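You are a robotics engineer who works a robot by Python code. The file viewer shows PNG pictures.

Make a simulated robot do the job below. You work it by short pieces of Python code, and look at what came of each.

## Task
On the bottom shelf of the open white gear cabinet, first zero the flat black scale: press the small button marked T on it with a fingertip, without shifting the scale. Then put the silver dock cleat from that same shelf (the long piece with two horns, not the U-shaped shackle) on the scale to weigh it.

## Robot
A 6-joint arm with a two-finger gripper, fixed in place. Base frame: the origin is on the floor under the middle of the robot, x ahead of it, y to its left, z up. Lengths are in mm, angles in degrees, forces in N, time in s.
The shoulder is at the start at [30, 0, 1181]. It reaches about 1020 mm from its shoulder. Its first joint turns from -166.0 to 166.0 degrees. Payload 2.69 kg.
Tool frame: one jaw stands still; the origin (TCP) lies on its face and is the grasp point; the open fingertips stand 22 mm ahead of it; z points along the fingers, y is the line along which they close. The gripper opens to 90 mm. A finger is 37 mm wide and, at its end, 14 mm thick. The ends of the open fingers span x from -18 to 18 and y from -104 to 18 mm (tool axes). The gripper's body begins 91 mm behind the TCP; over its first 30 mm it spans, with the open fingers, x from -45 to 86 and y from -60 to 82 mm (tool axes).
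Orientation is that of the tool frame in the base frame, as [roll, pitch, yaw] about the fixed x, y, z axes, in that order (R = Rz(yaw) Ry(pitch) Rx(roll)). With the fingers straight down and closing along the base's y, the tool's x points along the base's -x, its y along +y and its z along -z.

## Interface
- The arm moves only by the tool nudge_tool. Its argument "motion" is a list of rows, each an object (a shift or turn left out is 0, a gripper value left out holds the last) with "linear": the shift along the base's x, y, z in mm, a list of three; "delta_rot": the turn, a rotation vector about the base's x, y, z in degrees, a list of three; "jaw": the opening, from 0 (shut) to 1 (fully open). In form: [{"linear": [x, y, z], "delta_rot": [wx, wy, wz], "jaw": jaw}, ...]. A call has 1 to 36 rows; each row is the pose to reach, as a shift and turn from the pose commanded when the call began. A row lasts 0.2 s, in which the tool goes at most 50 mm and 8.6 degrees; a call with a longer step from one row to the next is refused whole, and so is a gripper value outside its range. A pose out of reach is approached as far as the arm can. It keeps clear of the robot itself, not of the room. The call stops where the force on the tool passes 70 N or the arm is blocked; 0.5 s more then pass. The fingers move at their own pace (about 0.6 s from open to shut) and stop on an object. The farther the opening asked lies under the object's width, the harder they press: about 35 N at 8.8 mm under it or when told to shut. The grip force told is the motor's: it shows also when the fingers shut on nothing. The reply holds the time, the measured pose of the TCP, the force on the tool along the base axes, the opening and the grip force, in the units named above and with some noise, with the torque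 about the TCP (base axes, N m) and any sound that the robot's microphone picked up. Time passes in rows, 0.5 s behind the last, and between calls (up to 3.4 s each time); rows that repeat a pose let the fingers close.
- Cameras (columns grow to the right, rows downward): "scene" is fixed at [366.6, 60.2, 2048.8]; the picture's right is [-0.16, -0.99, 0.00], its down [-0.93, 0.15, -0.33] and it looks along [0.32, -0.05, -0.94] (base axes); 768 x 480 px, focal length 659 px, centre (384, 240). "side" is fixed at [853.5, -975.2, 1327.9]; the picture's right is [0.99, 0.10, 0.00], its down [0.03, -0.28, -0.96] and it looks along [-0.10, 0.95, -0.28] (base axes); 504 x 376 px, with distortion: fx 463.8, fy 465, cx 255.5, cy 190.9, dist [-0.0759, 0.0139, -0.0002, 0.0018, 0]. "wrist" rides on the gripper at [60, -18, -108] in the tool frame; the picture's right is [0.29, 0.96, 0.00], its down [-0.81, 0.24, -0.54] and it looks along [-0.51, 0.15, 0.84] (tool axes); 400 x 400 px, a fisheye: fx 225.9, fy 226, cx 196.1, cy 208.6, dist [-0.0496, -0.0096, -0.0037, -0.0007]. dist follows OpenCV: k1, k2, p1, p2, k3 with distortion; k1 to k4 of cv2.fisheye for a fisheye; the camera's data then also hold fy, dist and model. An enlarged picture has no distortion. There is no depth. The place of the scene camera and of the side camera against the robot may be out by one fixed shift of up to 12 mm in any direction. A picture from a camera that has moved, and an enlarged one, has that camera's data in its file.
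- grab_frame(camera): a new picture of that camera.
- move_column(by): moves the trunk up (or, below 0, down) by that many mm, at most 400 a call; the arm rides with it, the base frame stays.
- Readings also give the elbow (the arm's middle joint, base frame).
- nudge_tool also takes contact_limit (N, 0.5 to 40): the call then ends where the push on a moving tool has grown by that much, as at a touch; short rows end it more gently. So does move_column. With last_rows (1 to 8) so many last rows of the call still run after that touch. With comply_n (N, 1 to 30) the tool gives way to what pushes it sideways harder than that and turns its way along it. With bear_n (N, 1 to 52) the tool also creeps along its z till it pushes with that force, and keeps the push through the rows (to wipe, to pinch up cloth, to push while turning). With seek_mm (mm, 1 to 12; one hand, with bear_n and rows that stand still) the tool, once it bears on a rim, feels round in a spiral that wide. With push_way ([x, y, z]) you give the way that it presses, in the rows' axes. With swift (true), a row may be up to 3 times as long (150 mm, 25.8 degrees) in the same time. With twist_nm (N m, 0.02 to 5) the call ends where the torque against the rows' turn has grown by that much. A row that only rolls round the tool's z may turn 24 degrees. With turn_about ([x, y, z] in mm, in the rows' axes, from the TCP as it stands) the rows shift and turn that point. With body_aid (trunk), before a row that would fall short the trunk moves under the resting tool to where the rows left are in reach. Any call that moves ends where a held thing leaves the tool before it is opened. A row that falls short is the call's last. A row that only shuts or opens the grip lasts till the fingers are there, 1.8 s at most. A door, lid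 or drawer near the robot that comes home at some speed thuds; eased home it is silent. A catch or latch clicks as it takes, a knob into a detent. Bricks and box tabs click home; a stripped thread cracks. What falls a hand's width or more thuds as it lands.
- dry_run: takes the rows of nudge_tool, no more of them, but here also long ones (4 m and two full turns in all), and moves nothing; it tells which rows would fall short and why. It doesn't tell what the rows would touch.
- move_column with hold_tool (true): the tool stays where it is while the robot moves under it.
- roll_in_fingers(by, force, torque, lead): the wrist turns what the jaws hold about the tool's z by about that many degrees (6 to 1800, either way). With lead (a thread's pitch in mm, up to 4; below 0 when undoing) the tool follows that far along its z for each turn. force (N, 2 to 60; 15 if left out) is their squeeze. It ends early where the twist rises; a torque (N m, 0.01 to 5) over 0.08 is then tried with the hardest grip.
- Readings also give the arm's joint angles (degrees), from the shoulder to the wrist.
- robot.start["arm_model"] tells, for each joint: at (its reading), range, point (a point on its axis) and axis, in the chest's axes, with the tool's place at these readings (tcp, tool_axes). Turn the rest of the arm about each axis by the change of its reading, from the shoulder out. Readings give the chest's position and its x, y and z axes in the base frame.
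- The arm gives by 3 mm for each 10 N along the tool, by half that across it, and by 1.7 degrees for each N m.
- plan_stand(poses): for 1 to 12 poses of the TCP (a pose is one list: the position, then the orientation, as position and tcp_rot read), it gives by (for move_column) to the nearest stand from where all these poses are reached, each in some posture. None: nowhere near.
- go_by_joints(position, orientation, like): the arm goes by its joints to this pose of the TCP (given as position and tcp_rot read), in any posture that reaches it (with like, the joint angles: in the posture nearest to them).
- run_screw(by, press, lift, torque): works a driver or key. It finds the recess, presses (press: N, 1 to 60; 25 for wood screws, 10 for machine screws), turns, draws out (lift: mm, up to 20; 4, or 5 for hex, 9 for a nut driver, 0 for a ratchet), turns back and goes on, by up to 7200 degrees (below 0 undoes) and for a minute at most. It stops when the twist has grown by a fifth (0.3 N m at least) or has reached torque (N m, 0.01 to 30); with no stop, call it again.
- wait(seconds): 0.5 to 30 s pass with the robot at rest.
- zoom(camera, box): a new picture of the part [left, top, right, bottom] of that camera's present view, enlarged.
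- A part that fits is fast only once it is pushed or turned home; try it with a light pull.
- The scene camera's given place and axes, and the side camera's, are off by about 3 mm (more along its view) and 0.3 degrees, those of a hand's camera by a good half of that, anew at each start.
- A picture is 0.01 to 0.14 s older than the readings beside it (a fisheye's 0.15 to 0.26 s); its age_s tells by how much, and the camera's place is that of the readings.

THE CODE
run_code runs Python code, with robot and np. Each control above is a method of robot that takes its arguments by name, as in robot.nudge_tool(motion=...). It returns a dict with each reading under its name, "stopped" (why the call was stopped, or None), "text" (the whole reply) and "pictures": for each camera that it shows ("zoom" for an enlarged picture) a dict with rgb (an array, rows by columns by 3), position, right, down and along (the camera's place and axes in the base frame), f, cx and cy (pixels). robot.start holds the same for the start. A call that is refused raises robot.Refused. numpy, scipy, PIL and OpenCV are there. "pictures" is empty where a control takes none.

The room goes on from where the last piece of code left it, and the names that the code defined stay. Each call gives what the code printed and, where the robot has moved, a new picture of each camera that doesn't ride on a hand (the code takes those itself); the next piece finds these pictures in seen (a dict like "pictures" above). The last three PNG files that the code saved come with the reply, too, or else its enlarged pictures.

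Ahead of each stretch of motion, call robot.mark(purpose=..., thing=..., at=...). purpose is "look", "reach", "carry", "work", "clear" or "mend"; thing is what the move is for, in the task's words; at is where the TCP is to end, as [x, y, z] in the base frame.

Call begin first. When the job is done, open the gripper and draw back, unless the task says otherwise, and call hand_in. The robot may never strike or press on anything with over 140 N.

Request:
begin()

```text
The code runs in /workdir/runs/start0.
t: 0.0
position: [546.0, 2.5, 1273.0]
tcp_rot: [-179.9, -0.1, 179.9]
wrist_force: [0.3, 0.1, 0.1]
ft_torque: [-0.01, -0.01, 0.0]
gripper_width: 89.8
grasp_force: 0.1
joint angles: [-0.3, 14.4, 0.0, 89.6, 0.0, 75.9, 0.3]
elbow: [169.3, -1.1, 1563.4]
trunk travel left (down, up): [-250.0, 290.0]
chest position: [4.0, -0.6, 1181.1]
chest axes: [[1.0, -0.0002, -0.0026], [0.0002, 1.0, 0.0], [0.0026, 0.0, 1.0]]
at 0 s; pictures: scene, side
```

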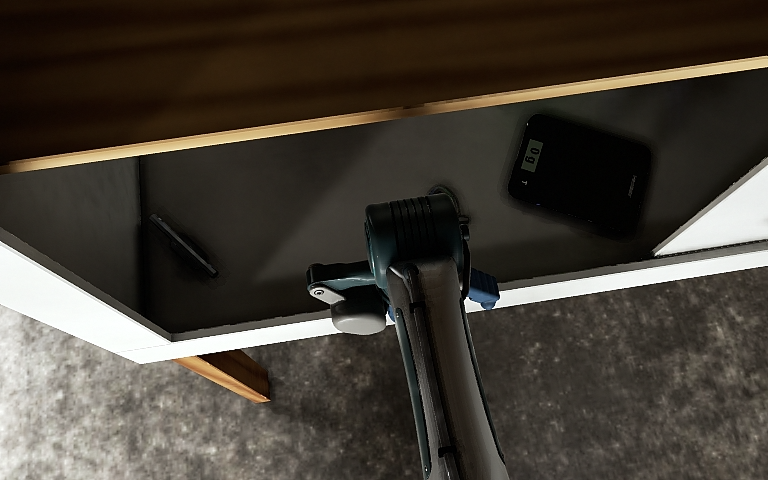

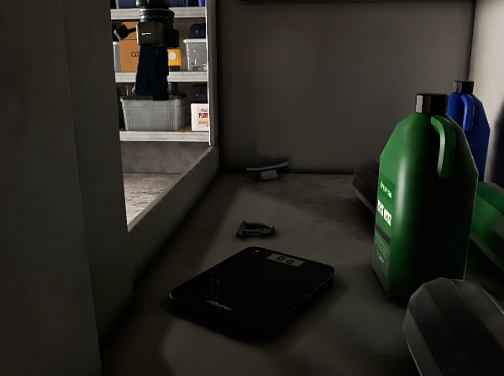

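```python
from PIL import Image
import cv2
print(robot.start.keys())
print(robot.start['arm_model'])
for k,v in robot.start['pictures'].items():
    print(k,{a:b for a,b in v.items() if a!='rgb'})
def gam(im,g=0.5):
    return (255*(im/255.)**g).astype(np.uint8)
def save(im,name,g=0.5,s=1):
    im=gam(im,g)
    if s!=1: im=cv2.resize(im,None,fx=s,fy=s,interpolation=cv2.INTER_CUBIC)
    Image.fromarray(im).save(name)
w=robot.grab_frame(camera='wrist')
print(w['text'])
save(w['pictures']['wrist']['rgb'],'w.png',0.6,2)
save(robot.start['pictures']['scene']['rgb'],'sc.png',0.5,2)
save(robot.start['pictures']['side']['rgb'],'si.png',0.5,2)
```

```text
dict_keys(['stopped', 'text', 't', 'position', 'tcp_rot', 'wrist_force', 'ft_torque', 'gripper_width', 'grasp_force', 'joint angles', 'elbow', 'trunk travel left (down, up)', 'chest position', 'chest axes', 'pictures', 'arm_model'])
{'at': [-0.31, 14.42, 0.0, 89.56, -0.01, 75.94, 0.33], 'range': [[-164.0, 164.0], [-84.0, 118.0], [0.0, 0.0], [2.0, 147.0], [-164.0, 164.0], [-115.0, 115.0], [-172.0, 172.0]], 'point': [[27.3, 0.0, -172.4], [26.9, 0.0, 0.7], [56.9, 0.2, 118.7], [165.2, 0.8, 384.1], [291.0, 1.5, 393.9], [538.2, 2.8, 333.0], [538.4, 2.8, 263.0]], 'axis': [[0.0026, 0.0, -1.0], [-0.0054, 1.0, 0.0], [0.0, 0.0, 0.0], [-0.0054, 1.0, 0.0], [0.971, 0.0052, -0.239], [-0.0054, 1.0, -0.0002], [0.004, -0.0002, -1.0]], 'slides': [False, False, False, False, False, False, False], 'tcp': [539.1, 2.7, 95.0], 'tool_axes': [[-1.0, 0.0003, -0.004], [0.0003, 1.0, -0.0002], [0.004, -0.0002, -1.0]]}
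scene {'position': array([ 366.6,   60.2, 2048.8]), 'right': array([-0.1578, -0.9875,  0.    ]), 'down': array([-0.9327,  0.149 , -0.3284]), 'along': array([ 0.3243, -0.0518, -0.9445]), 'f': 659.4, 'cx': 384.0, 'cy': 240.0, 'age_s': 0.032}
wrist {'position': array([ 486.7,  -15.1, 1379.2]), 'right': array([-0.2879,  0.9576,  0.0012]), 'down': array([0.8089, 0.2426, 0.5356]), 'along': array([ 0.5126,  0.1552, -0.8445]), 'f': 225.9, 'cx': 196.1, 'cy': 208.6, 'fy': 226.0, 'dist': array([-0.0496, -0.0096, -0.0037, -0.0007]), 'model': 'fisheye', 'age_s': 0.181}
side {'position': array([ 853.5, -975.2, 1327.9]), 'right': array([0.9945, 0.1046, 0.    ]), 'down': array([ 0.0292, -0.2774, -0.9603]), 'along': array([-0.1005,  0.955 , -0.2789]), 'f': 463.8, 'cx': 255.5, 'cy': 190.9, 'fy': 465.0, 'dist': array([-0.0759,  0.0139, -0.0002,  0.0018,  0.    ]), 'model': 'radial', 'age_s': 0.019}
taken
at 0 s; pictures: w.png, sc.png, si.png
```

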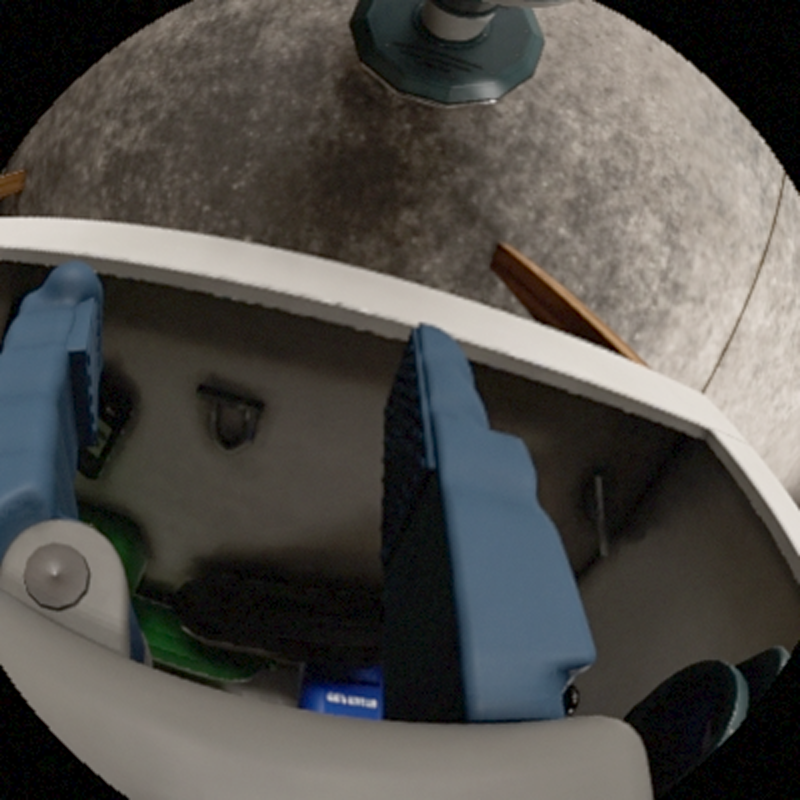

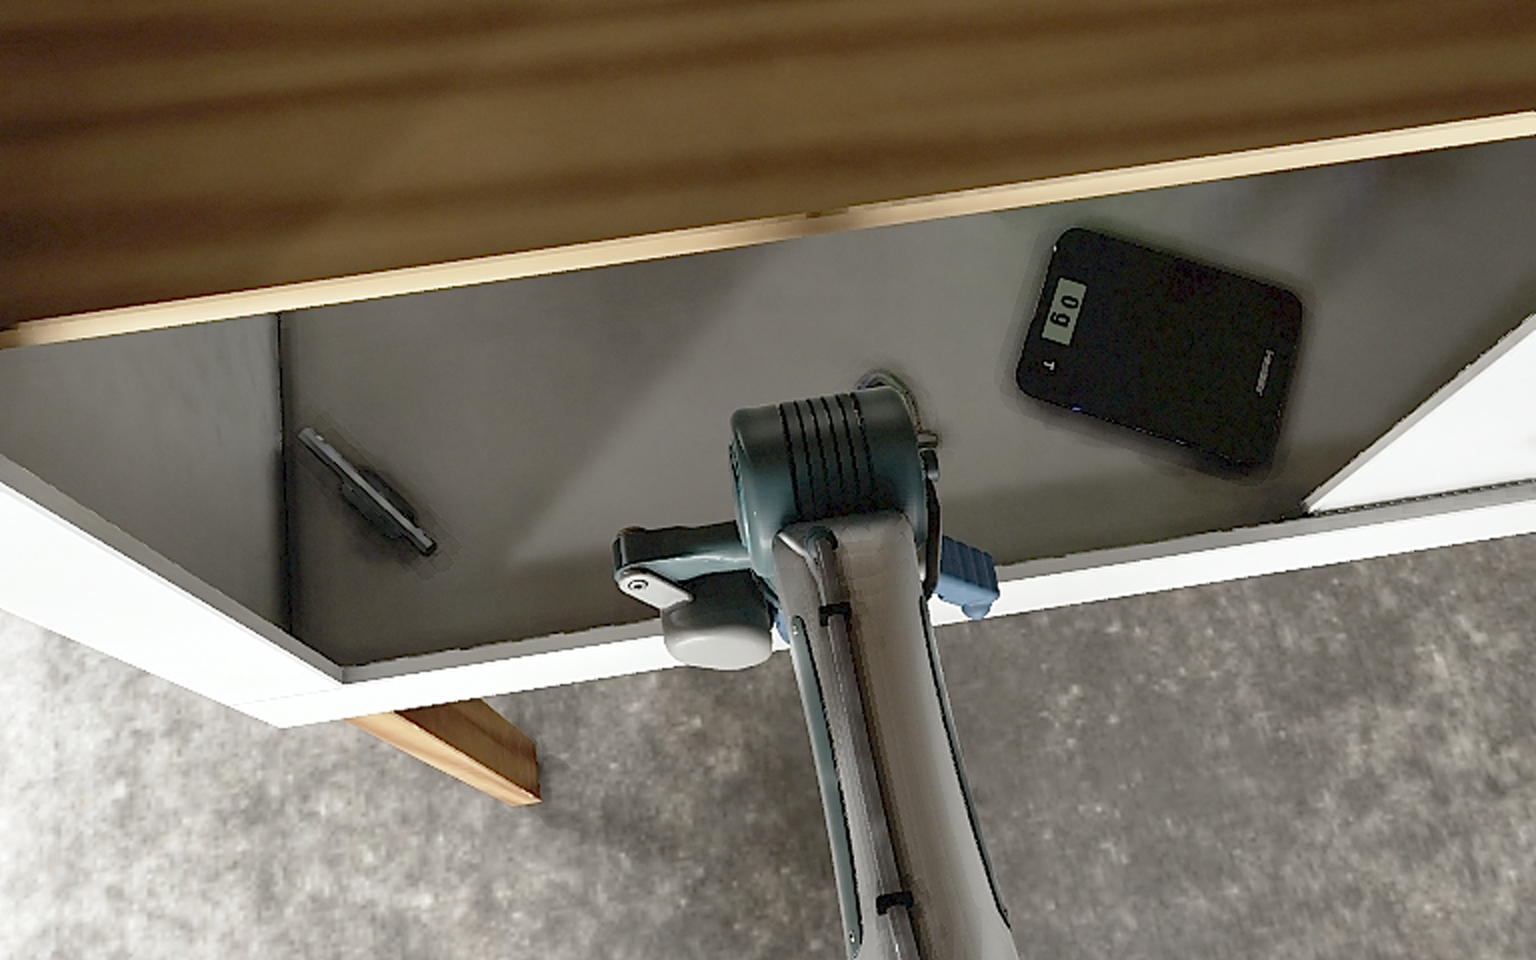

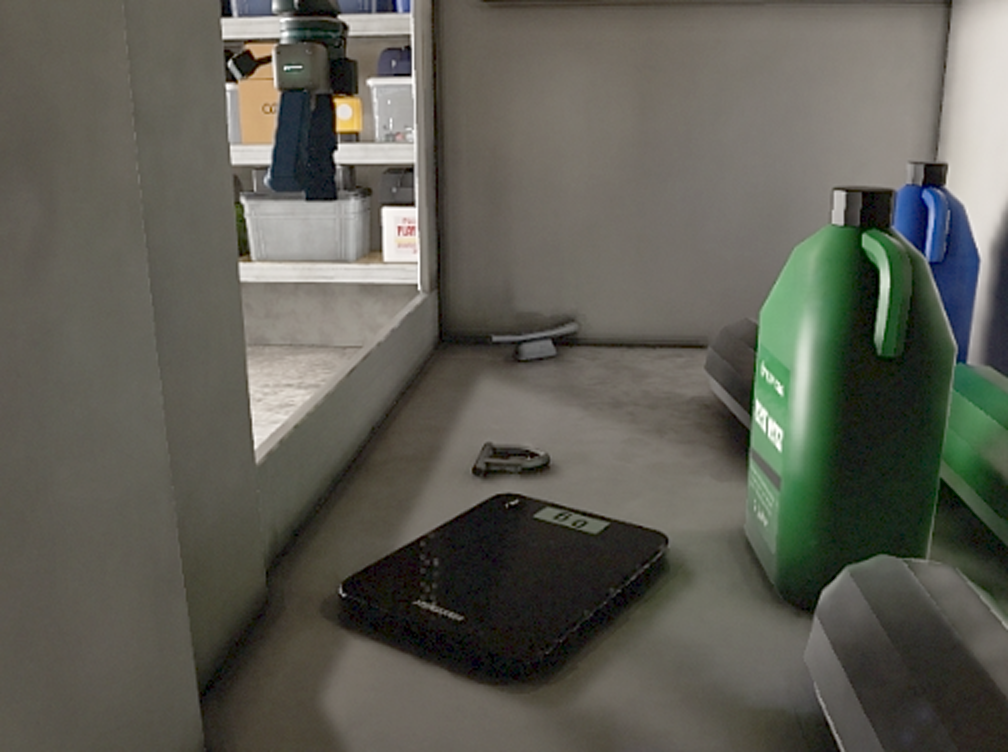

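```python
Z={}
def zm(name,cam,box,g=0.5):
    r=robot.zoom(camera=cam,box=box)
    p=r['pictures']['zoom']; Z[name]=p
    print(name,p['rgb'].shape,{a:b for a,b in p.items() if a!='rgb'})
    save(p['rgb'],name+'.png',g)
    return p
zm('sc_scale','scene',[495,100,665,250])
zm('si_scale','side',[160,225,345,355])
```

```text
sc_scale (480, 768, 3) {'position': array([ 366.6,   60.2, 2048.8]), 'right': array([-0.1578, -0.9875,  0.    ]), 'down': array([-0.9327,  0.149 , -0.3284]), 'along': array([ 0.3243, -0.0518, -0.9445]), 'f': 2110.1, 'cx': -243.2, 'cy': 448.0, 'age_s': 0.032}
si_scale (376, 504, 3) {'position': array([ 853.5, -975.2, 1327.9]), 'right': array([0.9945, 0.1046, 0.    ]), 'down': array([ 0.0292, -0.2774, -0.9603]), 'along': array([-0.1005,  0.955 , -0.2789]), 'f': 1248.1, 'cx': 260.7, 'cy': -80.9, 'age_s': 0.019}
at 0 s; pictures: sc_scale.png, si_scale.png
```

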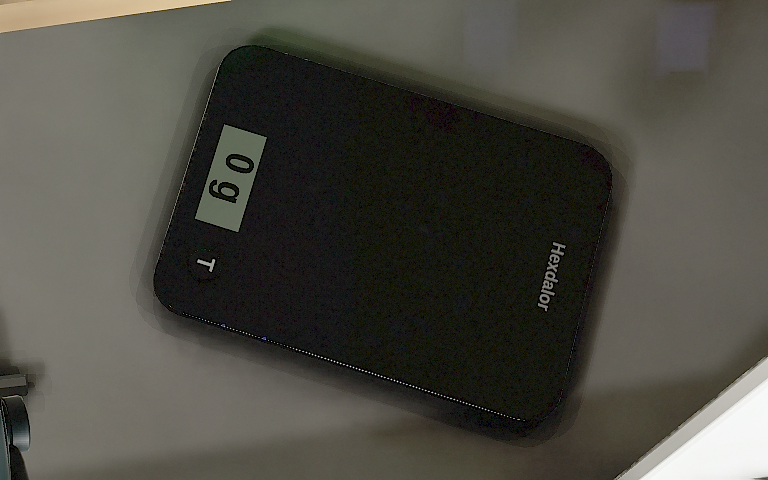

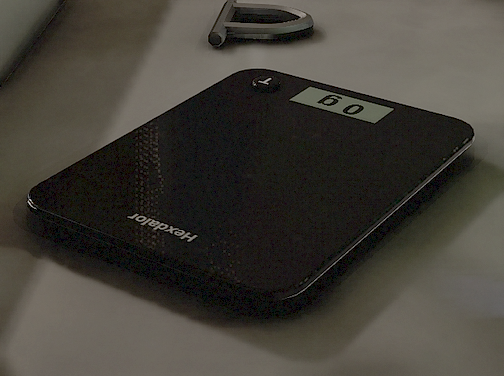

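```python
zm('sc_cleat','scene',[130,195,240,295])
zm('si_cleat','side',[228,145,308,195])
zm('si_hand','side',[100,0,230,120])
```

```text
sc_cleat (480, 768, 3) {'position': array([ 366.6,   60.2, 2048.8]), 'right': array([-0.1578, -0.9875,  0.    ]), 'down': array([-0.9327,  0.149 , -0.3284]), 'along': array([ 0.3243, -0.0518, -0.9445]), 'f': 3165.1, 'cx': 1339.2, 'cy': 216.0, 'age_s': 0.032}
si_cleat (376, 504, 3) {'position': array([ 853.5, -975.2, 1327.9]), 'right': array([0.9945, 0.1046, 0.    ]), 'down': array([ 0.0292, -0.2774, -0.9603]), 'along': array([-0.1005,  0.955 , -0.2789]), 'f': 2917.6, 'cx': 173.3, 'cy': 319.6, 'age_s': 0.019}
si_hand (376, 504, 3) {'position': array([ 853.5, -975.2, 1327.9]), 'right': array([0.9945, 0.1046, 0.    ]), 'down': array([ 0.0292, -0.2774, -0.9603]), 'along': array([-0.1005,  0.955 , -0.2789]), 'f': 1410.3, 'cx': 533.0, 'cy': 591.9, 'age_s': 0.019}
at 0 s; pictures: sc_cleat.png, si_cleat.png, si_hand.png
```

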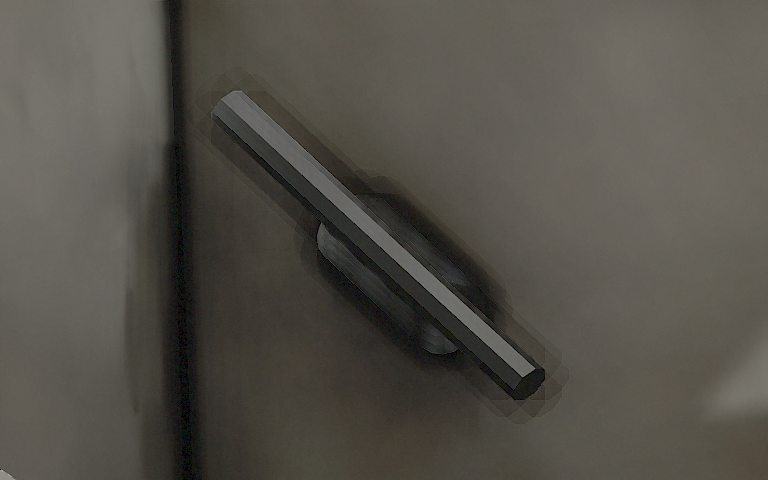

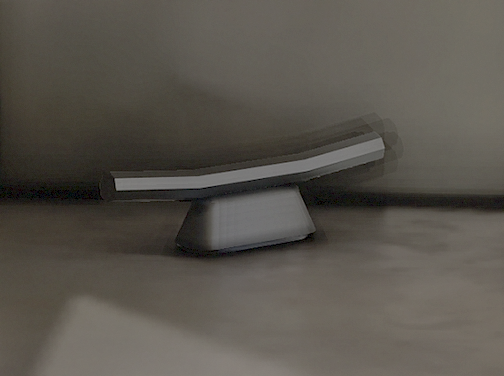

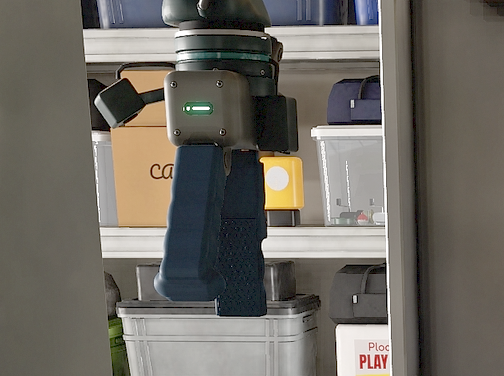

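```python
from scipy.spatial.transform import Rotation as Rot
def ray(p,u,v):
    fy=p.get('fy',p['f'])
    if 'dist' in p and p.get('model')=='fisheye':
        K=np.array([[p['f'],0,p['cx']],[0,fy,p['cy']],[0,0,1]])
        x,y=cv2.fisheye.undistortPoints(np.array([[[u,v]]],float),K,np.array(p['dist'],float))[0,0]
    elif 'dist' in p:
        K=np.array([[p['f'],0,p['cx']],[0,fy,p['cy']],[0,0,1]])
        x,y=cv2.undistortPoints(np.array([[[u,v]]],float),K,np.array(p['dist'],float))[0,0]
    else:
        x,y=(u-p['cx'])/p['f'],(v-p['cy'])/fy
    d=x*np.array(p['right'])+y*np.array(p['down'])+np.array(p['along'])
    return np.array(p['position'],float),d/np.linalg.norm(d)
def proj(p,X):
    X=np.atleast_2d(np.array(X,float))-p['position']
    c=np.stack([X@p['right'],X@p['down'],X@p['along']],1)
    fy=p.get('fy',p['f'])
    K=np.array([[p['f'],0,p['cx']],[0,fy,p['cy']],[0,0,1]])
    if 'dist' in p and p.get('model')=='fisheye':
        return cv2.fisheye.projectPoints(c[None],np.zeros(3),np.zeros(3),K,np.array(p['dist'],float))[0][0]
    if 'dist' in p:
        return cv2.projectPoints(c,np.zeros(3),np.zeros(3),K,np.array(p['dist'],float))[0][:,0]
    return np.stack([c[:,0]/c[:,2]*p['f']+p['cx'],c[:,1]/c[:,2]*fy+p['cy']],1)
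def tri(*obs):
    A=np.zeros((3,3));b=np.zeros(3);rs=[]
    for p,u,v in obs:
        o,d=ray(p,u,v);M=np.eye(3)-np.outer(d,d);A+=M;b+=M@o;rs.append((o,M))
    X=np.linalg.solve(A,b)
    return X.round(1),[round(float(np.linalg.norm(M@(X-o))),1) for o,M in rs]
def onz(p,u,v,z,ax=2):
    o,d=ray(p,u,v);return (o+d*(z-o[ax])/d[ax]).round(1)
a,b=Z['sc_scale'],Z['si_scale']
print('T',tri((a,205,264),(b,264,80)))
print('disp',tri((a,224,124),(b,394,109)),tri((a,267,137),(b,376,124)),tri((a,239,232),(b,290,100)),tri((a,195,219),(b,309,87)))
print('logo',tri((a,551,276),(b,162,228)))
a,b=Z['sc_cleat'],Z['si_cleat']
print('horn near',tri((a,530,384),(b,106,185)))
print('horn far',tri((a,226,104),(b,380,146)))
SC=robot.start['pictures']['scene'];SI=robot.start['pictures']['side'];W0=w['pictures']['wrist']
print('sill corner',tri((SC,172,341),(SI,213,146)),tri((SC,172,341),(W0,354,216)))
print('T',tri((Z['sc_scale'],205,264),(Z['si_scale'],264,80)))
print('cleat w',tri((W0,300,238),(Z['sc_cleat'],530,384)),tri((W0,302,277),(Z['sc_cleat'],226,104)))
R0=Rot.from_euler('xyz',robot.start['tcp_rot'],degrees=True).as_matrix();P0=np.array(robot.start['position'])
for t in ([18,0,22],[-18,0,22],[18,14,22],[-18,14,22],[18,-90,22],[-18,-90,22],[18,-104,22],[-18,-104,22]):
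    print(t,proj(Z['si_hand'],P0+R0@t),proj(SC,P0+R0@t),proj(W0,P0+R0@t)*2)
```

```text
T (array([ 783.3, -251. , 1012.4]), [4.2, 4.2])
disp (array([ 864.7, -280.7, 1010.3]), [4.0, 4.0]) (array([ 853.9, -302.3, 1009.9]), [3.5, 3.5]) (array([ 800.9, -274.1, 1009.7]), [3.3, 3.3]) (array([ 811.6, -252.4, 1009.6]), [3.9, 3.9])
logo (array([ 749.9, -433.4, 1010.1]), [2.5, 2.5])
horn near (array([ 696.4,  280.7, 1024.9]), [5.5, 5.5])
horn far (array([ 814.4,  377.7, 1023.9]), [5.3, 5.3])
sill corner (array([ 591.7,  341.6, 1076.6]), [1.8, 1.8]) (array([ 590. ,  338.1, 1090.5]), [0.2, 0.2])
T (array([ 783.3, -251. , 1012.4]), [4.2, 4.2])
cleat w (array([ 695.5,  277.3, 1046.5]), [0.5, 0.5]) (array([ 814.7,  373.6, 1039.2]), [1.4, 1.4])
[18, 0, 22] [[216.80388404 296.5193512 ]] [[409.69954791 323.88066726]] [[408.31911315 313.34859534]]
[-18, 0, 22] [[266.92086171 297.03850382]] [[404.81666816 295.70702113]] [[375.38035375 411.40832709]]
[18, 14, 22] [[223.12448874 295.02876752]] [[398.43771926 325.64281891]] [[452.09047274 326.40572878]]
[-18, 14, 22] [[272.59274315 295.53549034]] [[393.71193381 297.42008916]] [[415.20300011 421.54915829]]
[18, -90, 22] [[171.69527998 307.15728099]] [[481.63794443 312.62438128]] [[138.28883439 252.02741555]]
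[-18, -90, 22] [[226.42566696 307.76947983]] [[475.75801656 284.76327839]] [[131.92090447 349.63090247]]
[18, -104, 22] [[163.89375662 308.99710866]] [[492.75746358 310.88449696]] [[106.35382353 247.28288392]]
[-18, -104, 22] [[219.4191178 309.626172 ]] [[486.72441582 283.07155057]] [[102.2050109  342.12054494]]
at 0 s; pictures: none, as the robot has not moved
```

```python
zm('sc_hand','scene',[290,175,520,350])
zm('si_wall','side',[190,0,490,200])
zm('w_cleat','wrist',[260,200,360,300],0.45)
```

```text
sc_hand (480, 768, 3) {'position': array([ 366.6,   60.2, 2048.8]), 'right': array([-0.1578, -0.9875,  0.    ]), 'down': array([-0.9327,  0.149 , -0.3284]), 'along': array([ 0.3243, -0.0518, -0.9445]), 'f': 1808.6, 'cx': 326.4, 'cy': 178.3, 'age_s': 0.032}
si_wall (376, 504, 3) {'position': array([ 853.5, -975.2, 1327.9]), 'right': array([0.9945, 0.1046, 0.    ]), 'down': array([ 0.0292, -0.2774, -0.9603]), 'along': array([-0.1005,  0.955 , -0.2789]), 'f': 759.5, 'cx': 109.0, 'cy': 327.6, 'age_s': 0.019}
w_cleat (400, 400, 3) {'position': array([ 486.7,  -15.1, 1379.2]), 'right': array([-0.2879,  0.9576,  0.0012]), 'down': array([0.8089, 0.2426, 0.5356]), 'along': array([ 0.5126,  0.1552, -0.8445]), 'f': 538.6, 'cx': -157.4, 'cy': 57.7, 'age_s': 0.181}
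at 0 s; pictures: sc_hand.png, si_wall.png, w_cleat.png
```

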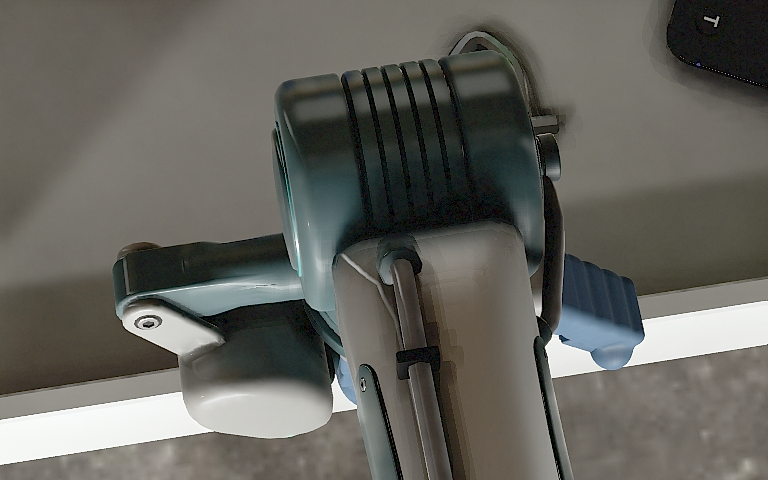

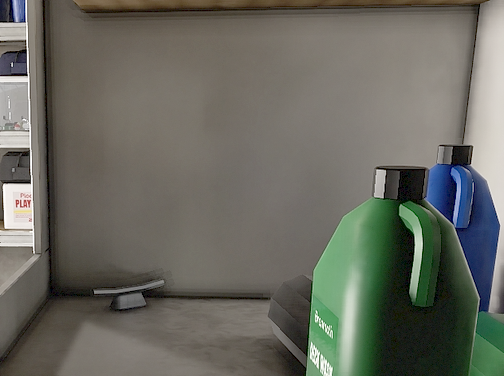

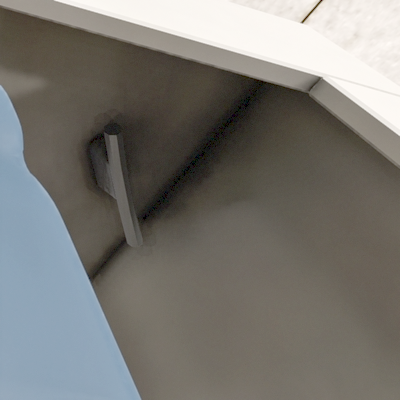

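```python
zm('w_fing','wrist',[150,130,300,280],0.6)
zm('w_shack','wrist',[20,150,150,280],0.45)
zm('sc_corner','scene',[0,140,260,380])
```

```text
w_fing (400, 400, 3) {'position': array([ 486.7,  -15.1, 1379.2]), 'right': array([-0.2879,  0.9576,  0.0012]), 'down': array([0.8089, 0.2426, 0.5356]), 'along': array([ 0.5126,  0.1552, -0.8445]), 'f': 524.4, 'cx': 117.7, 'cy': 210.4, 'age_s': 0.181}
w_shack (400, 400, 3) {'position': array([ 486.7,  -15.1, 1379.2]), 'right': array([-0.2879,  0.9576,  0.0012]), 'down': array([0.8089, 0.2426, 0.5356]), 'along': array([ 0.5126,  0.1552, -0.8445]), 'f': 435.7, 'cx': 490.0, 'cy': 180.0, 'age_s': 0.181}
sc_corner (480, 768, 3) {'position': array([ 366.6,   60.2, 2048.8]), 'right': array([-0.1578, -0.9875,  0.    ]), 'down': array([-0.9327,  0.149 , -0.3284]), 'along': array([ 0.3243, -0.0518, -0.9445]), 'f': 1318.8, 'cx': 768.0, 'cy': 200.0, 'age_s': 0.032}
at 0 s; pictures: w_fing.png, w_shack.png, sc_corner.png
```

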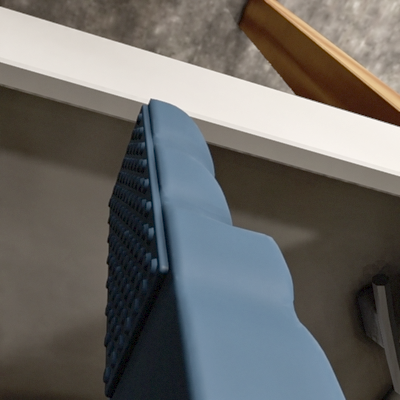

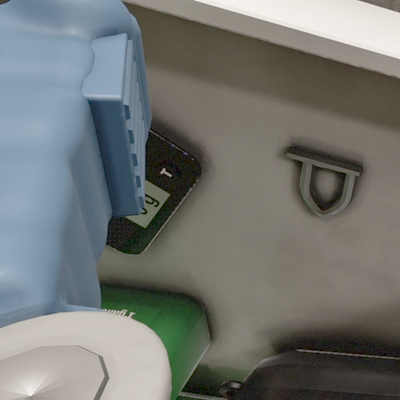

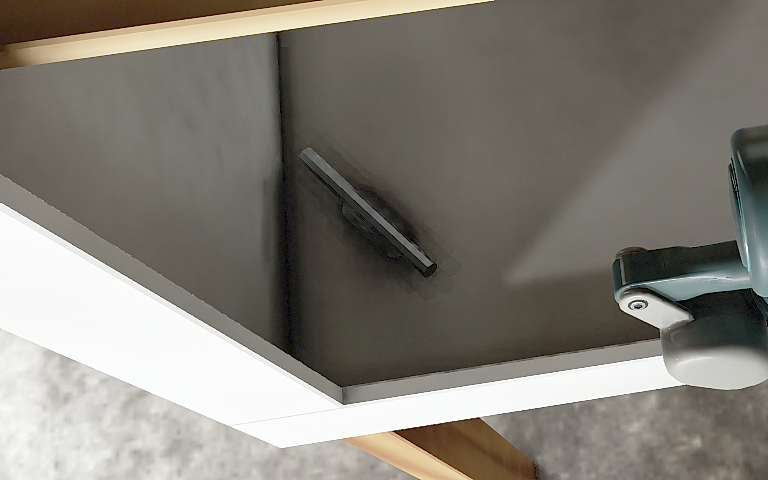

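```python
from scipy.optimize import least_squares
for t in ([18,0,22],[-18,0,22],[18,3,22],[18,14,22],[18,0,30],[18,0,36],[18,0,-22],[-18,0,-22],[18,0,-40],[-18,0,-40]):
    print(t,proj(Z['w_fing'],P0+R0@t).round(1),proj(Z['si_hand'],P0+R0@t).round(1))
obs={
'T':[('sc_scale',205,264),('si_scale',264,80),('w_shack',167,172)],
'd1':[('sc_scale',224,124),('si_scale',394,109)],
'd2':[('sc_scale',267,137),('si_scale',376,124)],
'd3':[('sc_scale',239,232),('si_scale',290,100),('w_shack',146,181)],
'd4':[('sc_scale',195,219),('si_scale',309,87),('w_shack',169,194)],
'logo':[('sc_scale',551,276),('si_scale',162,228)],
'hn':[('sc_cleat',530,384),('si_cleat',106,185),('w_cleat',112,130)],
'hf':[('sc_cleat',226,104),('si_cleat',380,146),('w_cleat',135,242)],
'sillF':[('sc_corner',343,404),('w_cleat',321,78)],
'sillI':[('sc_corner',343,387),('w_cleat',309,93)],
}
known=[('si_hand',217,316,P0+R0@[18,0,22]),('si_hand',266,316,P0+R0@[-18,0,22])]
def camof(n): return n.split('_')[0]
def adj(p,dp,dr):
    q=dict(p);Rm=Rot.from_rotvec(np.radians(dr)).as_matrix()
    q['position']=p['position']+dp
    for k in('right','down','along'): q[k]=Rm@p[k]
    return q
def bundle(obs,known,verbose=True):
    names=list(obs)
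    X0=np.array([tri(*[(Z[n],u,v) for n,u,v in obs[k]])[0] for k in names])
    def cams(x):
        def f(n):
            c=camof(n);p=Z[n]
            if c=='sc': return adj(p,x[0:3]+x[3:6],x[6:9])
            if c=='si': return adj(p,x[0:3]+x[9:12],x[12:15])
            B=np.stack([p['right'],p['down'],p['along']],1)
            return adj(p,B@x[15:18],B@x[18:21])
        return f
    def res(x):
        f=cams(x);r=[x[0:3]/7,x[3:6]/3,x[6:9]/.3,x[9:12]/3,x[12:15]/.3,x[15:18]/1.5,x[18:21]/.17]
        for i,k in enumerate(names):
            for n,u,v in obs[k]: r.append((proj(f(n),x[21+3*i:24+3*i])[0]-[u,v])/1.3)
        for n,u,v,X in known: r.append((proj(f(n),X)[0]-[u,v])/2.5)
        return np.concatenate(r)
    s=least_squares(res,np.r_[np.zeros(21),X0.ravel()])
    C=np.linalg.inv(s.jac.T@s.jac);sd=np.sqrt(np.diag(C))
    if verbose:
        print('cost',s.cost,s.x[:21].round(2))
        for i,k in enumerate(names): print(k,s.x[21+3*i:24+3*i].round(1),sd[21+3*i:24+3*i].round(1))
    return {k:s.x[21+3*i:24+3*i] for i,k in enumerate(names)},cams(s.x)
PT,CF=bundle(obs,known)
_=bundle(obs,[])
```

```text
[18, 0, 22] [[136.8  87.3]] [[216.8 296.5]]
[-18, 0, 22] [[ 98.2 203.7]] [[266.9 297. ]]
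[18, 3, 22] [[148.1  90.7]] [[218.2 296.2]]
[18, 14, 22] [[188.8 102.7]] [[223.1 295. ]]
[18, 0, 30] [[135.8  77.1]] [[217.5 308.1]]
[18, 0, 36] [[135.1  70. ]] [[218.  316.8]]
[18, 0, -22] [[144.8 169.8]] [[213.  231.7]]
[-18, 0, -22] [[ 92.3 310.7]] [[263.7 232. ]]
[18, 0, -40] [[150.3 225.6]] [[211.4 204.7]]
[-18, 0, -40] [[ 88.6 377.8]] [[262.4 204.9]]
cost 6.520201932934373 [-0.71 -2.51  6.11 -1.14 -0.62 -1.09  0.08  0.1   0.13  1.01  0.16  2.21
  0.3  -0.06 -0.11  0.11 -0.95 -0.8   0.12 -0.03  0.06]
T [ 781.9 -249.5 1022.1] [1.8 2.4 1.9]
d1 [ 863.4 -279.3 1019.5] [2.  2.5 2.1]
d2 [ 852.5 -300.8 1019.1] [2.  2.5 2.1]
d3 [ 799.5 -272.3 1019.2] [1.9 2.4 1.9]
d4 [ 810.1 -251.1 1019.3] [1.9 2.4 1.9]
logo [ 748.5 -431.3 1018.7] [2.  2.6 2.1]
hn [ 695.1  279.2 1037.8] [1.6 2.9 2.2]
hf [ 812.5  375.8 1036.8] [2.1 3.3 2.6]
sillF [ 585.6  338.7 1091.6] [1.6 3.4 2.7]
sillI [ 597.3  337.4 1093.8] [1.7 3.4 2.7]
cost 5.157768391130871 [ 0.13 -1.22  6.99 -1.28 -0.68 -0.13  0.07  0.07  0.11  1.31  0.45  1.42
  0.2  -0.04 -0.21  0.06 -0.16  0.28  0.08 -0.04  0.04]
T [ 784.1 -249.4 1021.3] [2.3 2.4 2.4]
d1 [ 865.6 -279.2 1018.9] [2.4 2.5 2.5]
d2 [ 854.7 -300.8 1018.4] [2.4 2.5 2.5]
d3 [ 801.7 -272.3 1018.4] [2.3 2.5 2.4]
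d4 [ 812.4 -251.  1018.5] [2.3 2.5 2.4]
logo [ 750.4 -431.3 1018.4] [2.4 2.7 2.5]
hn [ 697.8  281.2 1035.5] [2.4 3.2 3.3]
hf [ 815.7  378.2 1034.3] [2.9 3.7 3.5]
sillF [ 587.6  340.9 1089.6] [2.1 3.7 3.3]
sillI [ 599.3  339.7 1091.8] [2.1 3.7 3.2]
at 0 s; pictures: none, as the robot has not moved
```

```python
zm('sc_right','scene',[560,40,768,300])
zm('si_door','side',[0,100,260,376])
Z['sc_full']=SC;Z['si_full']=SI;Z['w_full']=W0
c=CF
# shelf floor from cleat base
for y in (300,310,320): print('cleat base',onz(c('si_cleat'),208,252,y,1),onz(c('si_cleat'),305,238,y+30,1))
for z in (995,1000,1005):
    print(z,'wall line sc',onz(c('sc_corner'),278,40,z),onz(c('sc_corner'),291,340,z),'side',onz(c('si_wall'),55,296,z),onz(c('si_wall'),265,299,z),'w',onz(c('w_cleat'),262,84,z),onz(c('w_cleat'),92,278,z))
    print('  base sc',onz(c('sc_cleat'),317,238,z),onz(c('sc_cleat'),440,354,z),onz(c('sc_cleat'),495,315,z),onz(c('sc_cleat'),375,193,z))
for y in (400,410,420): print('upper shelf',onz(c('si_wall'),80,11,y,1),onz(c('si_wall'),74,0,y,1))
for x in (665,675,685): print('upper',onz(c('sc_full'),384,109,x,0),onz(c('sc_full'),384,120,x,0))
print('door',onz(c('sc_full'),654,254,1092),onz(c('sc_full'),768,240,1092))
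for nm,pt in dict(c1=(240,38),c2=(620,150),c3=(550,432),c4=(143,305)).items(): print(nm,onz(c('sc_scale'),*pt,1019))
for z in (1370,1400,1430): print(z,'hand',[ (R0.T@(onz(c('sc_hand'),u,v,z)-P0)).round() for u,v in [(113,270),(135,243),(182,410),(270,437),(330,410)]])
print('wristhousing',[ (onz(c('sc_hand'),u,v,1530)).round() for u,v in [(275,90),(520,60),(560,150),(335,270),(535,260)]])
```

```text
sc_right (480, 768, 3) {'position': array([ 366.6,   60.2, 2048.8]), 'right': array([-0.1578, -0.9875,  0.    ]), 'down': array([-0.9327,  0.149 , -0.3284]), 'along': array([ 0.3243, -0.0518, -0.9445]), 'f': 1217.3, 'cx': 59.1, 'cy': 369.2, 'age_s': 0.032}
si_door (376, 504, 3) {'position': array([ 853.5, -975.2, 1327.9]), 'right': array([0.9945, 0.1046, 0.    ]), 'down': array([ 0.0292, -0.2774, -0.9603]), 'along': array([-0.1005,  0.955 , -0.2789]), 'f': 612.9, 'cx': 353.9, 'cy': 123.0, 'age_s': 0.019}
cleat base [ 738.3  300.  1002.7] [ 780.6  330.  1002.9]
cleat base [ 737.4  310.  1000.1] [ 780.   340.  1000.3]
cleat base [736.5 320.  997.5] [779.5 350.  997.8]
995 wall line sc [942.5 407.3 995. ] [667.4 406.4 995. ] side [605.6 422.8 995. ] [1004.5  442.3  995. ] w [639.2 412.8 995. ] [920.8 411.9 995. ]
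  base sc [774.6 359.2 995. ] [725. 319. 995.] [736.3 299.1 995. ] [788.3 338.  995. ]
1000 wall line sc [ 939.8  405.6 1000. ] [ 666.   404.8 1000. ] side [ 609.2  402.3 1000. ] [1002.3  421.5 1000. ] w [ 637.2  407.3 1000. ] [ 915.1  406.3 1000. ]
  base sc [ 772.7  357.8 1000. ] [ 723.3  317.8 1000. ] [ 734.5  298.  1000. ] [ 786.3  336.7 1000. ]
1005 wall line sc [ 937.1  404.  1005. ] [ 664.6  403.1 1005. ] side [ 612.9  381.8 1005. ] [1000.1  400.7 1005. ] w [ 635.2  401.7 1005. ] [ 909.4  400.8 1005. ]
  base sc [ 770.7  356.4 1005. ] [ 721.6  316.6 1005. ] [ 732.8  296.8 1005. ] [ 784.3  335.4 1005. ]
upper shelf [ 661.7  400.  1500.1] [ 651.6  400.  1517.5]
upper shelf [ 660.3  410.  1501.3] [ 650.1  410.  1518.9]
upper shelf [ 658.9  420.  1502.5] [ 648.7  420.  1520.2]
upper [ 665.    10.4 1533.9] [ 665.    10.4 1514.1]
upper [ 675.     8.8 1516.6] [ 675.     8.8 1496.2]
upper [ 685.     7.3 1499.3] [ 685.     7.3 1478.2]
door [ 606.4 -398.5 1092. ] [ 600.9 -578.6 1092. ]
c1 [ 914.6 -300.4 1019. ]
c2 [ 814.7 -489.1 1019. ]
c3 [ 662.6 -406.3 1019. ]
c4 [ 765.6 -212.6 1019. ]
1370 hand [array([-27., 107., -97.]), array([-37.,  97., -97.]), array([ 32.,  88., -97.]), array([ 48.,  56., -97.]), array([ 41.,  32., -97.])]
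1400 hand [array([ -18.,  105., -127.]), array([ -27.,   95., -127.]), array([  39.,   86., -127.]), array([  54.,   56., -127.]), array([  47.,   32., -127.])]
1430 hand [array([  -9.,  102., -157.]), array([ -18.,   93., -157.]), array([  45.,   85., -157.]), array([  59.,   56., -157.]), array([  53.,   33., -157.])]
wristhousing [array([ 575.,   41., 1530.]), array([ 573.,  -37., 1530.]), array([ 542.,  -43., 1530.]), array([ 514.,   32., 1530.]), array([ 508.,  -29., 1530.])]
at 0 s; pictures: sc_right.png, si_door.png
```

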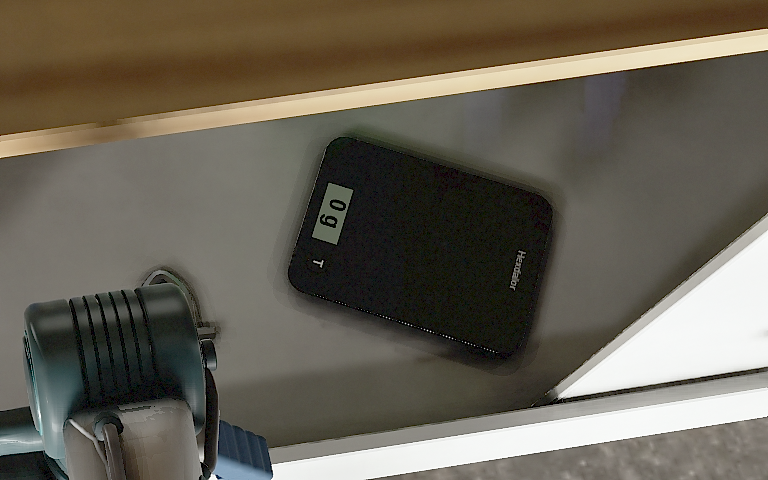

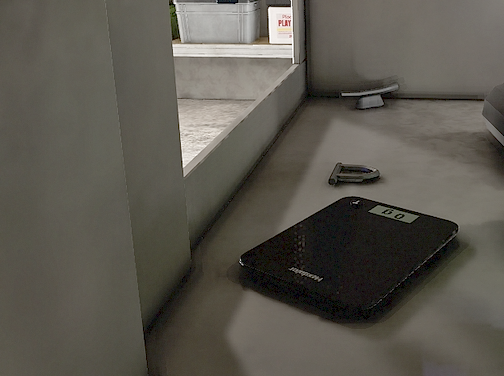

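```python
c=CF
print('moving tip',[ (R0.T@(onz(c('si_hand'),u,v,-98,1)-P0)).round() for u,v in [(155,285),(172,301),(212,301),(226,285)]])
print('motor box',[ (R0.T@(onz(c('si_hand'),u,v,-58,1)-P0)).round() for u,v in [(166,70),(166,148),(240,148),(240,70)]])
print('camera',[ (R0.T@(onz(c('si_hand'),u,v,-25,1)-P0)).round() for u,v in [(95,100),(113,128),(143,105),(125,78)]])
print('block',[ (R0.T@(onz(c('si_hand'),u,v,90,1)-P0)).round() for u,v in [(257,95),(297,97),(297,150),(257,152)]])
print('jug',[onz(c('si_full'),u,v,1000) for u,v in [(373,268),(392,298),(410,305)]], 'grey roll',onz(c('si_full'),403,330,1060))
print('shackle',tri((c('w_shack'),322,213),(c('si_scale'),312,20)))
AM=robot.start['arm_model']
CH=np.array(robot.start['chest position']);CA=np.array(robot.start['chest axes']).T
def fk(q,ch=None):
    ch=CH if ch is None else ch
    T=np.eye(4);pts=[]
    for i in range(7):
        p=np.array(AM['point'][i]);a=np.array(AM['axis'][i])
        pts.append(ch+CA@(T[:3,:3]@p+T[:3,3]))
        if np.linalg.norm(a)<.5: continue
        Rm=Rot.from_rotvec(a/np.linalg.norm(a)*np.radians(q[i]-AM['at'][i])).as_matrix()
        M=np.eye(4);M[:3,:3]=Rm;M[:3,3]=p-Rm@p;T=T@M
    return ch+CA@(T[:3,:3]@AM['tcp']+T[:3,3]),CA@T[:3,:3]@np.array(AM['tool_axes']).T,np.array(pts)
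def ik(P,R,q0):
    def res(q):
        p,r,_=fk(q);return np.r_[p-P,300*Rot.from_matrix(r@R.T).as_rotvec(),q[2]]
    s=least_squares(res,np.array(q0,float));return s.x,np.sqrt(2*s.cost)
def Rz(a): return Rot.from_euler('z',a,degrees=True).as_matrix()
def Rx(a): return Rot.from_euler('x',a,degrees=True).as_matrix()
def Ry(a): return Rot.from_euler('y',a,degrees=True).as_matrix()
Rdown=np.diag([-1.,1,-1])
def ori(az,tilt,roll=0,lean=0): return Rz(az)@Rx(lean)@Ry(-tilt)@Rdown@Rz(roll)
def eul(R): return Rot.from_matrix(R).as_euler('xyz',degrees=True).round(1).tolist()
def box(x,y,z): return [[a,b,cc] for a in x for b in y for cc in z]
def handpts(jaw):
    o=90*jaw
    return np.array(box((-18,18),(0,18),(22,))+box((-20,20),(0,35),(-40,-91))+box((-18,18),(-o,-o-16),(22-18*jaw**2,))+box((-20,20),(-o*.6-35,),(-40,))
      +box((-32,35),(-62,),(-91,-150))+box((55,97),(-42,6),(-100,-140))+box((-38,10),(108,),(-95,-150))+box((58,),(35,88),(-95,-150))+box((-45,45),(-45,45),(-150,-280)),float)
def dbox(X,lo,hi): return np.linalg.norm(np.maximum(np.maximum(np.array(lo)-X,X-np.array(hi)),0),axis=1)
OBS={'wall':([586,405,900],[1300,430,2000]),'frame':([584,338,900],[602,430,2000]),'sill':([584,-1200,900],[602,430,1093]),
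 'door':([600,-1200,900],[640,-396,2000]),'upper':([660,-1200,1496],[1300,430,1522]),'jug':([960,-330,1000],[1090,-150,1320]),'back':([990,-150,1000],[1300,405,1130])}
def clear(P,R,jaw,q=None):
    X=P+handpts(jaw)@R.T
    d={k:dbox(X,*v).min() for k,v in OBS.items()}
    if q is not None:
        pts=fk(q)[2];L=np.linspace(pts[3],pts[5],15)
        for k,v in OBS.items(): d[k]=min(d[k],dbox(L,*v).min()-55)
    return d
Tb=np.array([783,-249.5,1022.]);TIP=np.array([16,5,22.])
Rp=ori(-17.7,20);Pp=Tb-Rp@TIP
Cc=np.array([754.5,328,1031.])
q0=robot.start['joint angles']
for nm,P,R,j,qq in [('press',Pp,Rp,1,q0),('grasp_unflipped',Cc+[-4,5,15],ori(39.4,20),.4,q0)]+[('grasp%d'%t,Cc+[4,-5,15],ori(39.4,t,180),.4,[-23,60,0,50,0,60,160]) for t in (15,20,25)]+[('place%d'%t,np.array([782,-362,1065.]),ori(-3,t,180),.15,[23,60,0,50,0,60,160]) for t in (15,20,25)]:
    q,e=ik(P,R,qq);print(nm,P.round(),q.round(),round(e,1),{k:round(v) for k,v in clear(P,R,j,q).items()})
```

```text
moving tip [array([  23., -101.,   -5.]), array([  12., -101.,    5.]), array([ -14., -100.,    4.]), array([ -24., -100.,   -5.])]
motor box [array([  21.,  -61., -136.]), array([ 24., -61., -89.]), array([-25., -61., -89.]), array([ -27.,  -61., -136.])]
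camera [array([  82.,  -28., -120.]), array([  72.,  -28., -102.]), array([  50.,  -28., -117.]), array([  61.,  -28., -134.])]
block [array([   6.,   87., -130.]), array([ -24.,   87., -129.]), array([-22.,  87., -92.]), array([  8.,  87., -90.])]
jug [array([ 977.8, -251.4, 1000. ]), array([ 991.7, -352.8, 1000. ]), array([1014. , -371.4, 1000. ])] grey roll [ 966.7 -534.1 1060. ]
shackle (array([ 801.6, -105.8, 1008.7]), [1.5, 1.5])
press [ 789. -257. 1048.] [19. 56. -0. 57.  1. 48. -1.] 0.0 {'wall': 508, 'frame': 444, 'sill': 57, 'door': 110, 'upper': 144, 'jug': 135, 'back': 167}
grasp_unflipped [ 750.  333. 1046.] [-23.  55.   0.  58.   7.  48. -20.] 0.0 {'wall': 0, 'frame': 12, 'sill': 34, 'door': 533, 'upper': 151, 'jug': 448, 'back': 188}
grasp15 [ 758.  323. 1046.] [-23.  59.   0.  49.   5.  58. 161.] 0.0 {'wall': 7, 'frame': 37, 'sill': 82, 'door': 529, 'upper': 148, 'jug': 392, 'back': 153}
grasp20 [ 758.  323. 1046.] [-22.  56.  -0.  57.   8.  48. 159.] 0.0 {'wall': 13, 'frame': 43, 'sill': 75, 'door': 526, 'upper': 149, 'jug': 390, 'back': 161}
grasp25 [ 758.  323. 1046.] [-22.  53.   0.  64.  12.  40. 155.] 0.0 {'wall': 21, 'frame': 48, 'sill': 69, 'door': 523, 'upper': 154, 'jug': 388, 'back': 168}
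place15 [ 782. -362. 1065.] [ 27.  76.  -0.  12.   6.  78. 155.] 1.0 {'wall': 569, 'frame': 505, 'sill': 122, 'door': 15, 'upper': 146, 'jug': 108, 'back': 229}
place20 [ 782. -362. 1065.] [ 28.  65.   0.  36.   9.  61. 152.] 0.0 {'wall': 570, 'frame': 507, 'sill': 117, 'door': 2, 'upper': 148, 'jug': 119, 'back': 237}
place25 [ 782. -362. 1065.] [ 29.  60.   0.  46.  14.  52. 148.] 0.0 {'wall': 572, 'frame': 510, 'sill': 108, 'door': 0, 'upper': 151, 'jug': 130, 'back': 245}
at 0 s; pictures: none, as the robot has not moved
```

```python
from scipy.spatial.transform import Slerp
from scipy.interpolate import CubicSpline
def ease(t): return t*t*(3-2*t)
def meas(r): return np.array(r['position'],float),Rot.from_euler('xyz',r['tcp_rot'],degrees=True).as_matrix()
CMD=[P0.copy(),R0.copy(),1.0];LAST=robot.start
def rows_of(path):
    out=[]
    for P,R,j in path:
        out.append({'linear':[float(x) for x in (P-CMD[0]).round(2)],'delta_rot':[float(x) for x in Rot.from_matrix(R@CMD[1].T).as_rotvec(degrees=True).round(3)],'jaw':float(round(j,3))})
    return out
def check(path):
    q=np.array(LAST['joint angles'],float);m={};pP,pR=CMD[0],CMD[1];ms=mr=me=0;qs=[]
    for P,R,j in path:
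        q,e=ik(P,R,q);me=max(me,e);qs.append(q)
        for k,v in clear(P,R,j,q).items(): m[k]=min(m.get(k,1e9),v)
        ms=max(ms,np.linalg.norm(P-pP));mr=max(mr,np.degrees(Rot.from_matrix(R@pR.T).magnitude()));pP,pR=P,R
    print('n',len(path),'step',round(ms,1),round(mr,1),'ikerr',round(me,1),{k:round(v) for k,v in m.items()},'qmin',np.min(qs,0).round(),'qmax',np.max(qs,0).round())
def go(path,**kw):
    global LAST
    r=robot.nudge_tool(motion=rows_of(path),**kw);LAST=r;print(r['text'])
    if r['stopped']: CMD[0],CMD[1]=meas(r);CMD[2]=path[-1][2]
    else: CMD[0],CMD[1],CMD[2]=path[-1][0].copy(),path[-1][1].copy(),path[-1][2]
    return r
def bez(pts,s):
    pts=[np.array(p,float) for p in pts]
    while len(pts)>1: pts=[a*(1-s)+b*s for a,b in zip(pts[:-1],pts[1:])]
    return pts[0]
Ph=Pp+[0,0,25]
sl=Slerp([0,1],Rot.from_matrix([R0,Rp]))
n=18
path=[(bez([P0,[600,-70,1190],Ph+[-25,25,70],Ph],ease(i/n)),sl(min(1,ease(i/n)*1.1)).as_matrix(),1.0) for i in range(1,n+1)]
check(path)
print(robot.dry_run(motion=rows_of(path))['text'])
robot.mark(purpose='reach',thing='T button of the scale',at=Ph.round().tolist())
r=go(path)
wp=robot.grab_frame(camera='wrist')['pictures']['wrist']
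u,v=proj(wp,Tb)[0];print(u,v)
zm('w_T1','wrist',[int(u-45),int(v-45),int(u+45),int(v+45)],0.5)
zm('si_T1','side',[215,190,305,275],0.45)
save(wp['rgb'],'w.png',0.55,2)
```

```text
n 18 step 39.9 2.4 ikerr 0.0 {'wall': 296, 'frame': 229, 'sill': 68, 'door': 103, 'upper': 22, 'jug': 135, 'back': 172} qmin [-0. 15. -0. 55. -1. 50. -3.] qmax [19. 54.  0. 90.  0. 76.  0.]
every row is in reach
t: 4.6
position: [787.3, -255.7, 1075.1]
tcp_rot: [180.0, 19.9, 162.5]
wrist_force: [0.4, -1.0, 0.4]
ft_torque: [0.03, 0.01, -0.03]
gripper_width: 89.8
grasp_force: 0.0
joint angles: [18.9, 53.0, 0.0, 57.2, 0.8, 49.7, -1.8]
elbow: [359.4, -114.1, 1394.6]
joints allow a turn about the tool's z of: [170.0, -170.0]
trunk travel left (down, up): [-250.0, 290.0]
chest position: [4.1, -0.7, 1181.0]
chest axes: [[1.0, 0.0, -0.0039], [0.0, 1.0, 0.0012], [0.0039, -0.0012, 1.0]]
212.4061554234054 142.42345334386482
w_T1 (400, 400, 3) {'position': array([ 692.9, -245.6, 1153.2]), 'right': array([ 0.0302,  0.995 , -0.0955]), 'down': array([0.6247, 0.0558, 0.7789]), 'along': array([ 0.7803, -0.0831, -0.6199]), 'f': 852.7, 'cx': 129.4, 'cy': 481.9, 'age_s': 0.177}
si_T1 (376, 504, 3) {'position': array([ 853.5, -975.2, 1327.9]), 'right': array([0.9945, 0.1046, 0.    ]), 'down': array([ 0.0292, -0.2774, -0.9603]), 'along': array([-0.1005,  0.955 , -0.2789]), 'f': 2050.9, 'cx': 232.2, 'cy': 4.0, 'age_s': 0.014}
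at 5 s; pictures: scene, side, w_T1.png, si_T1.png, w.png
```

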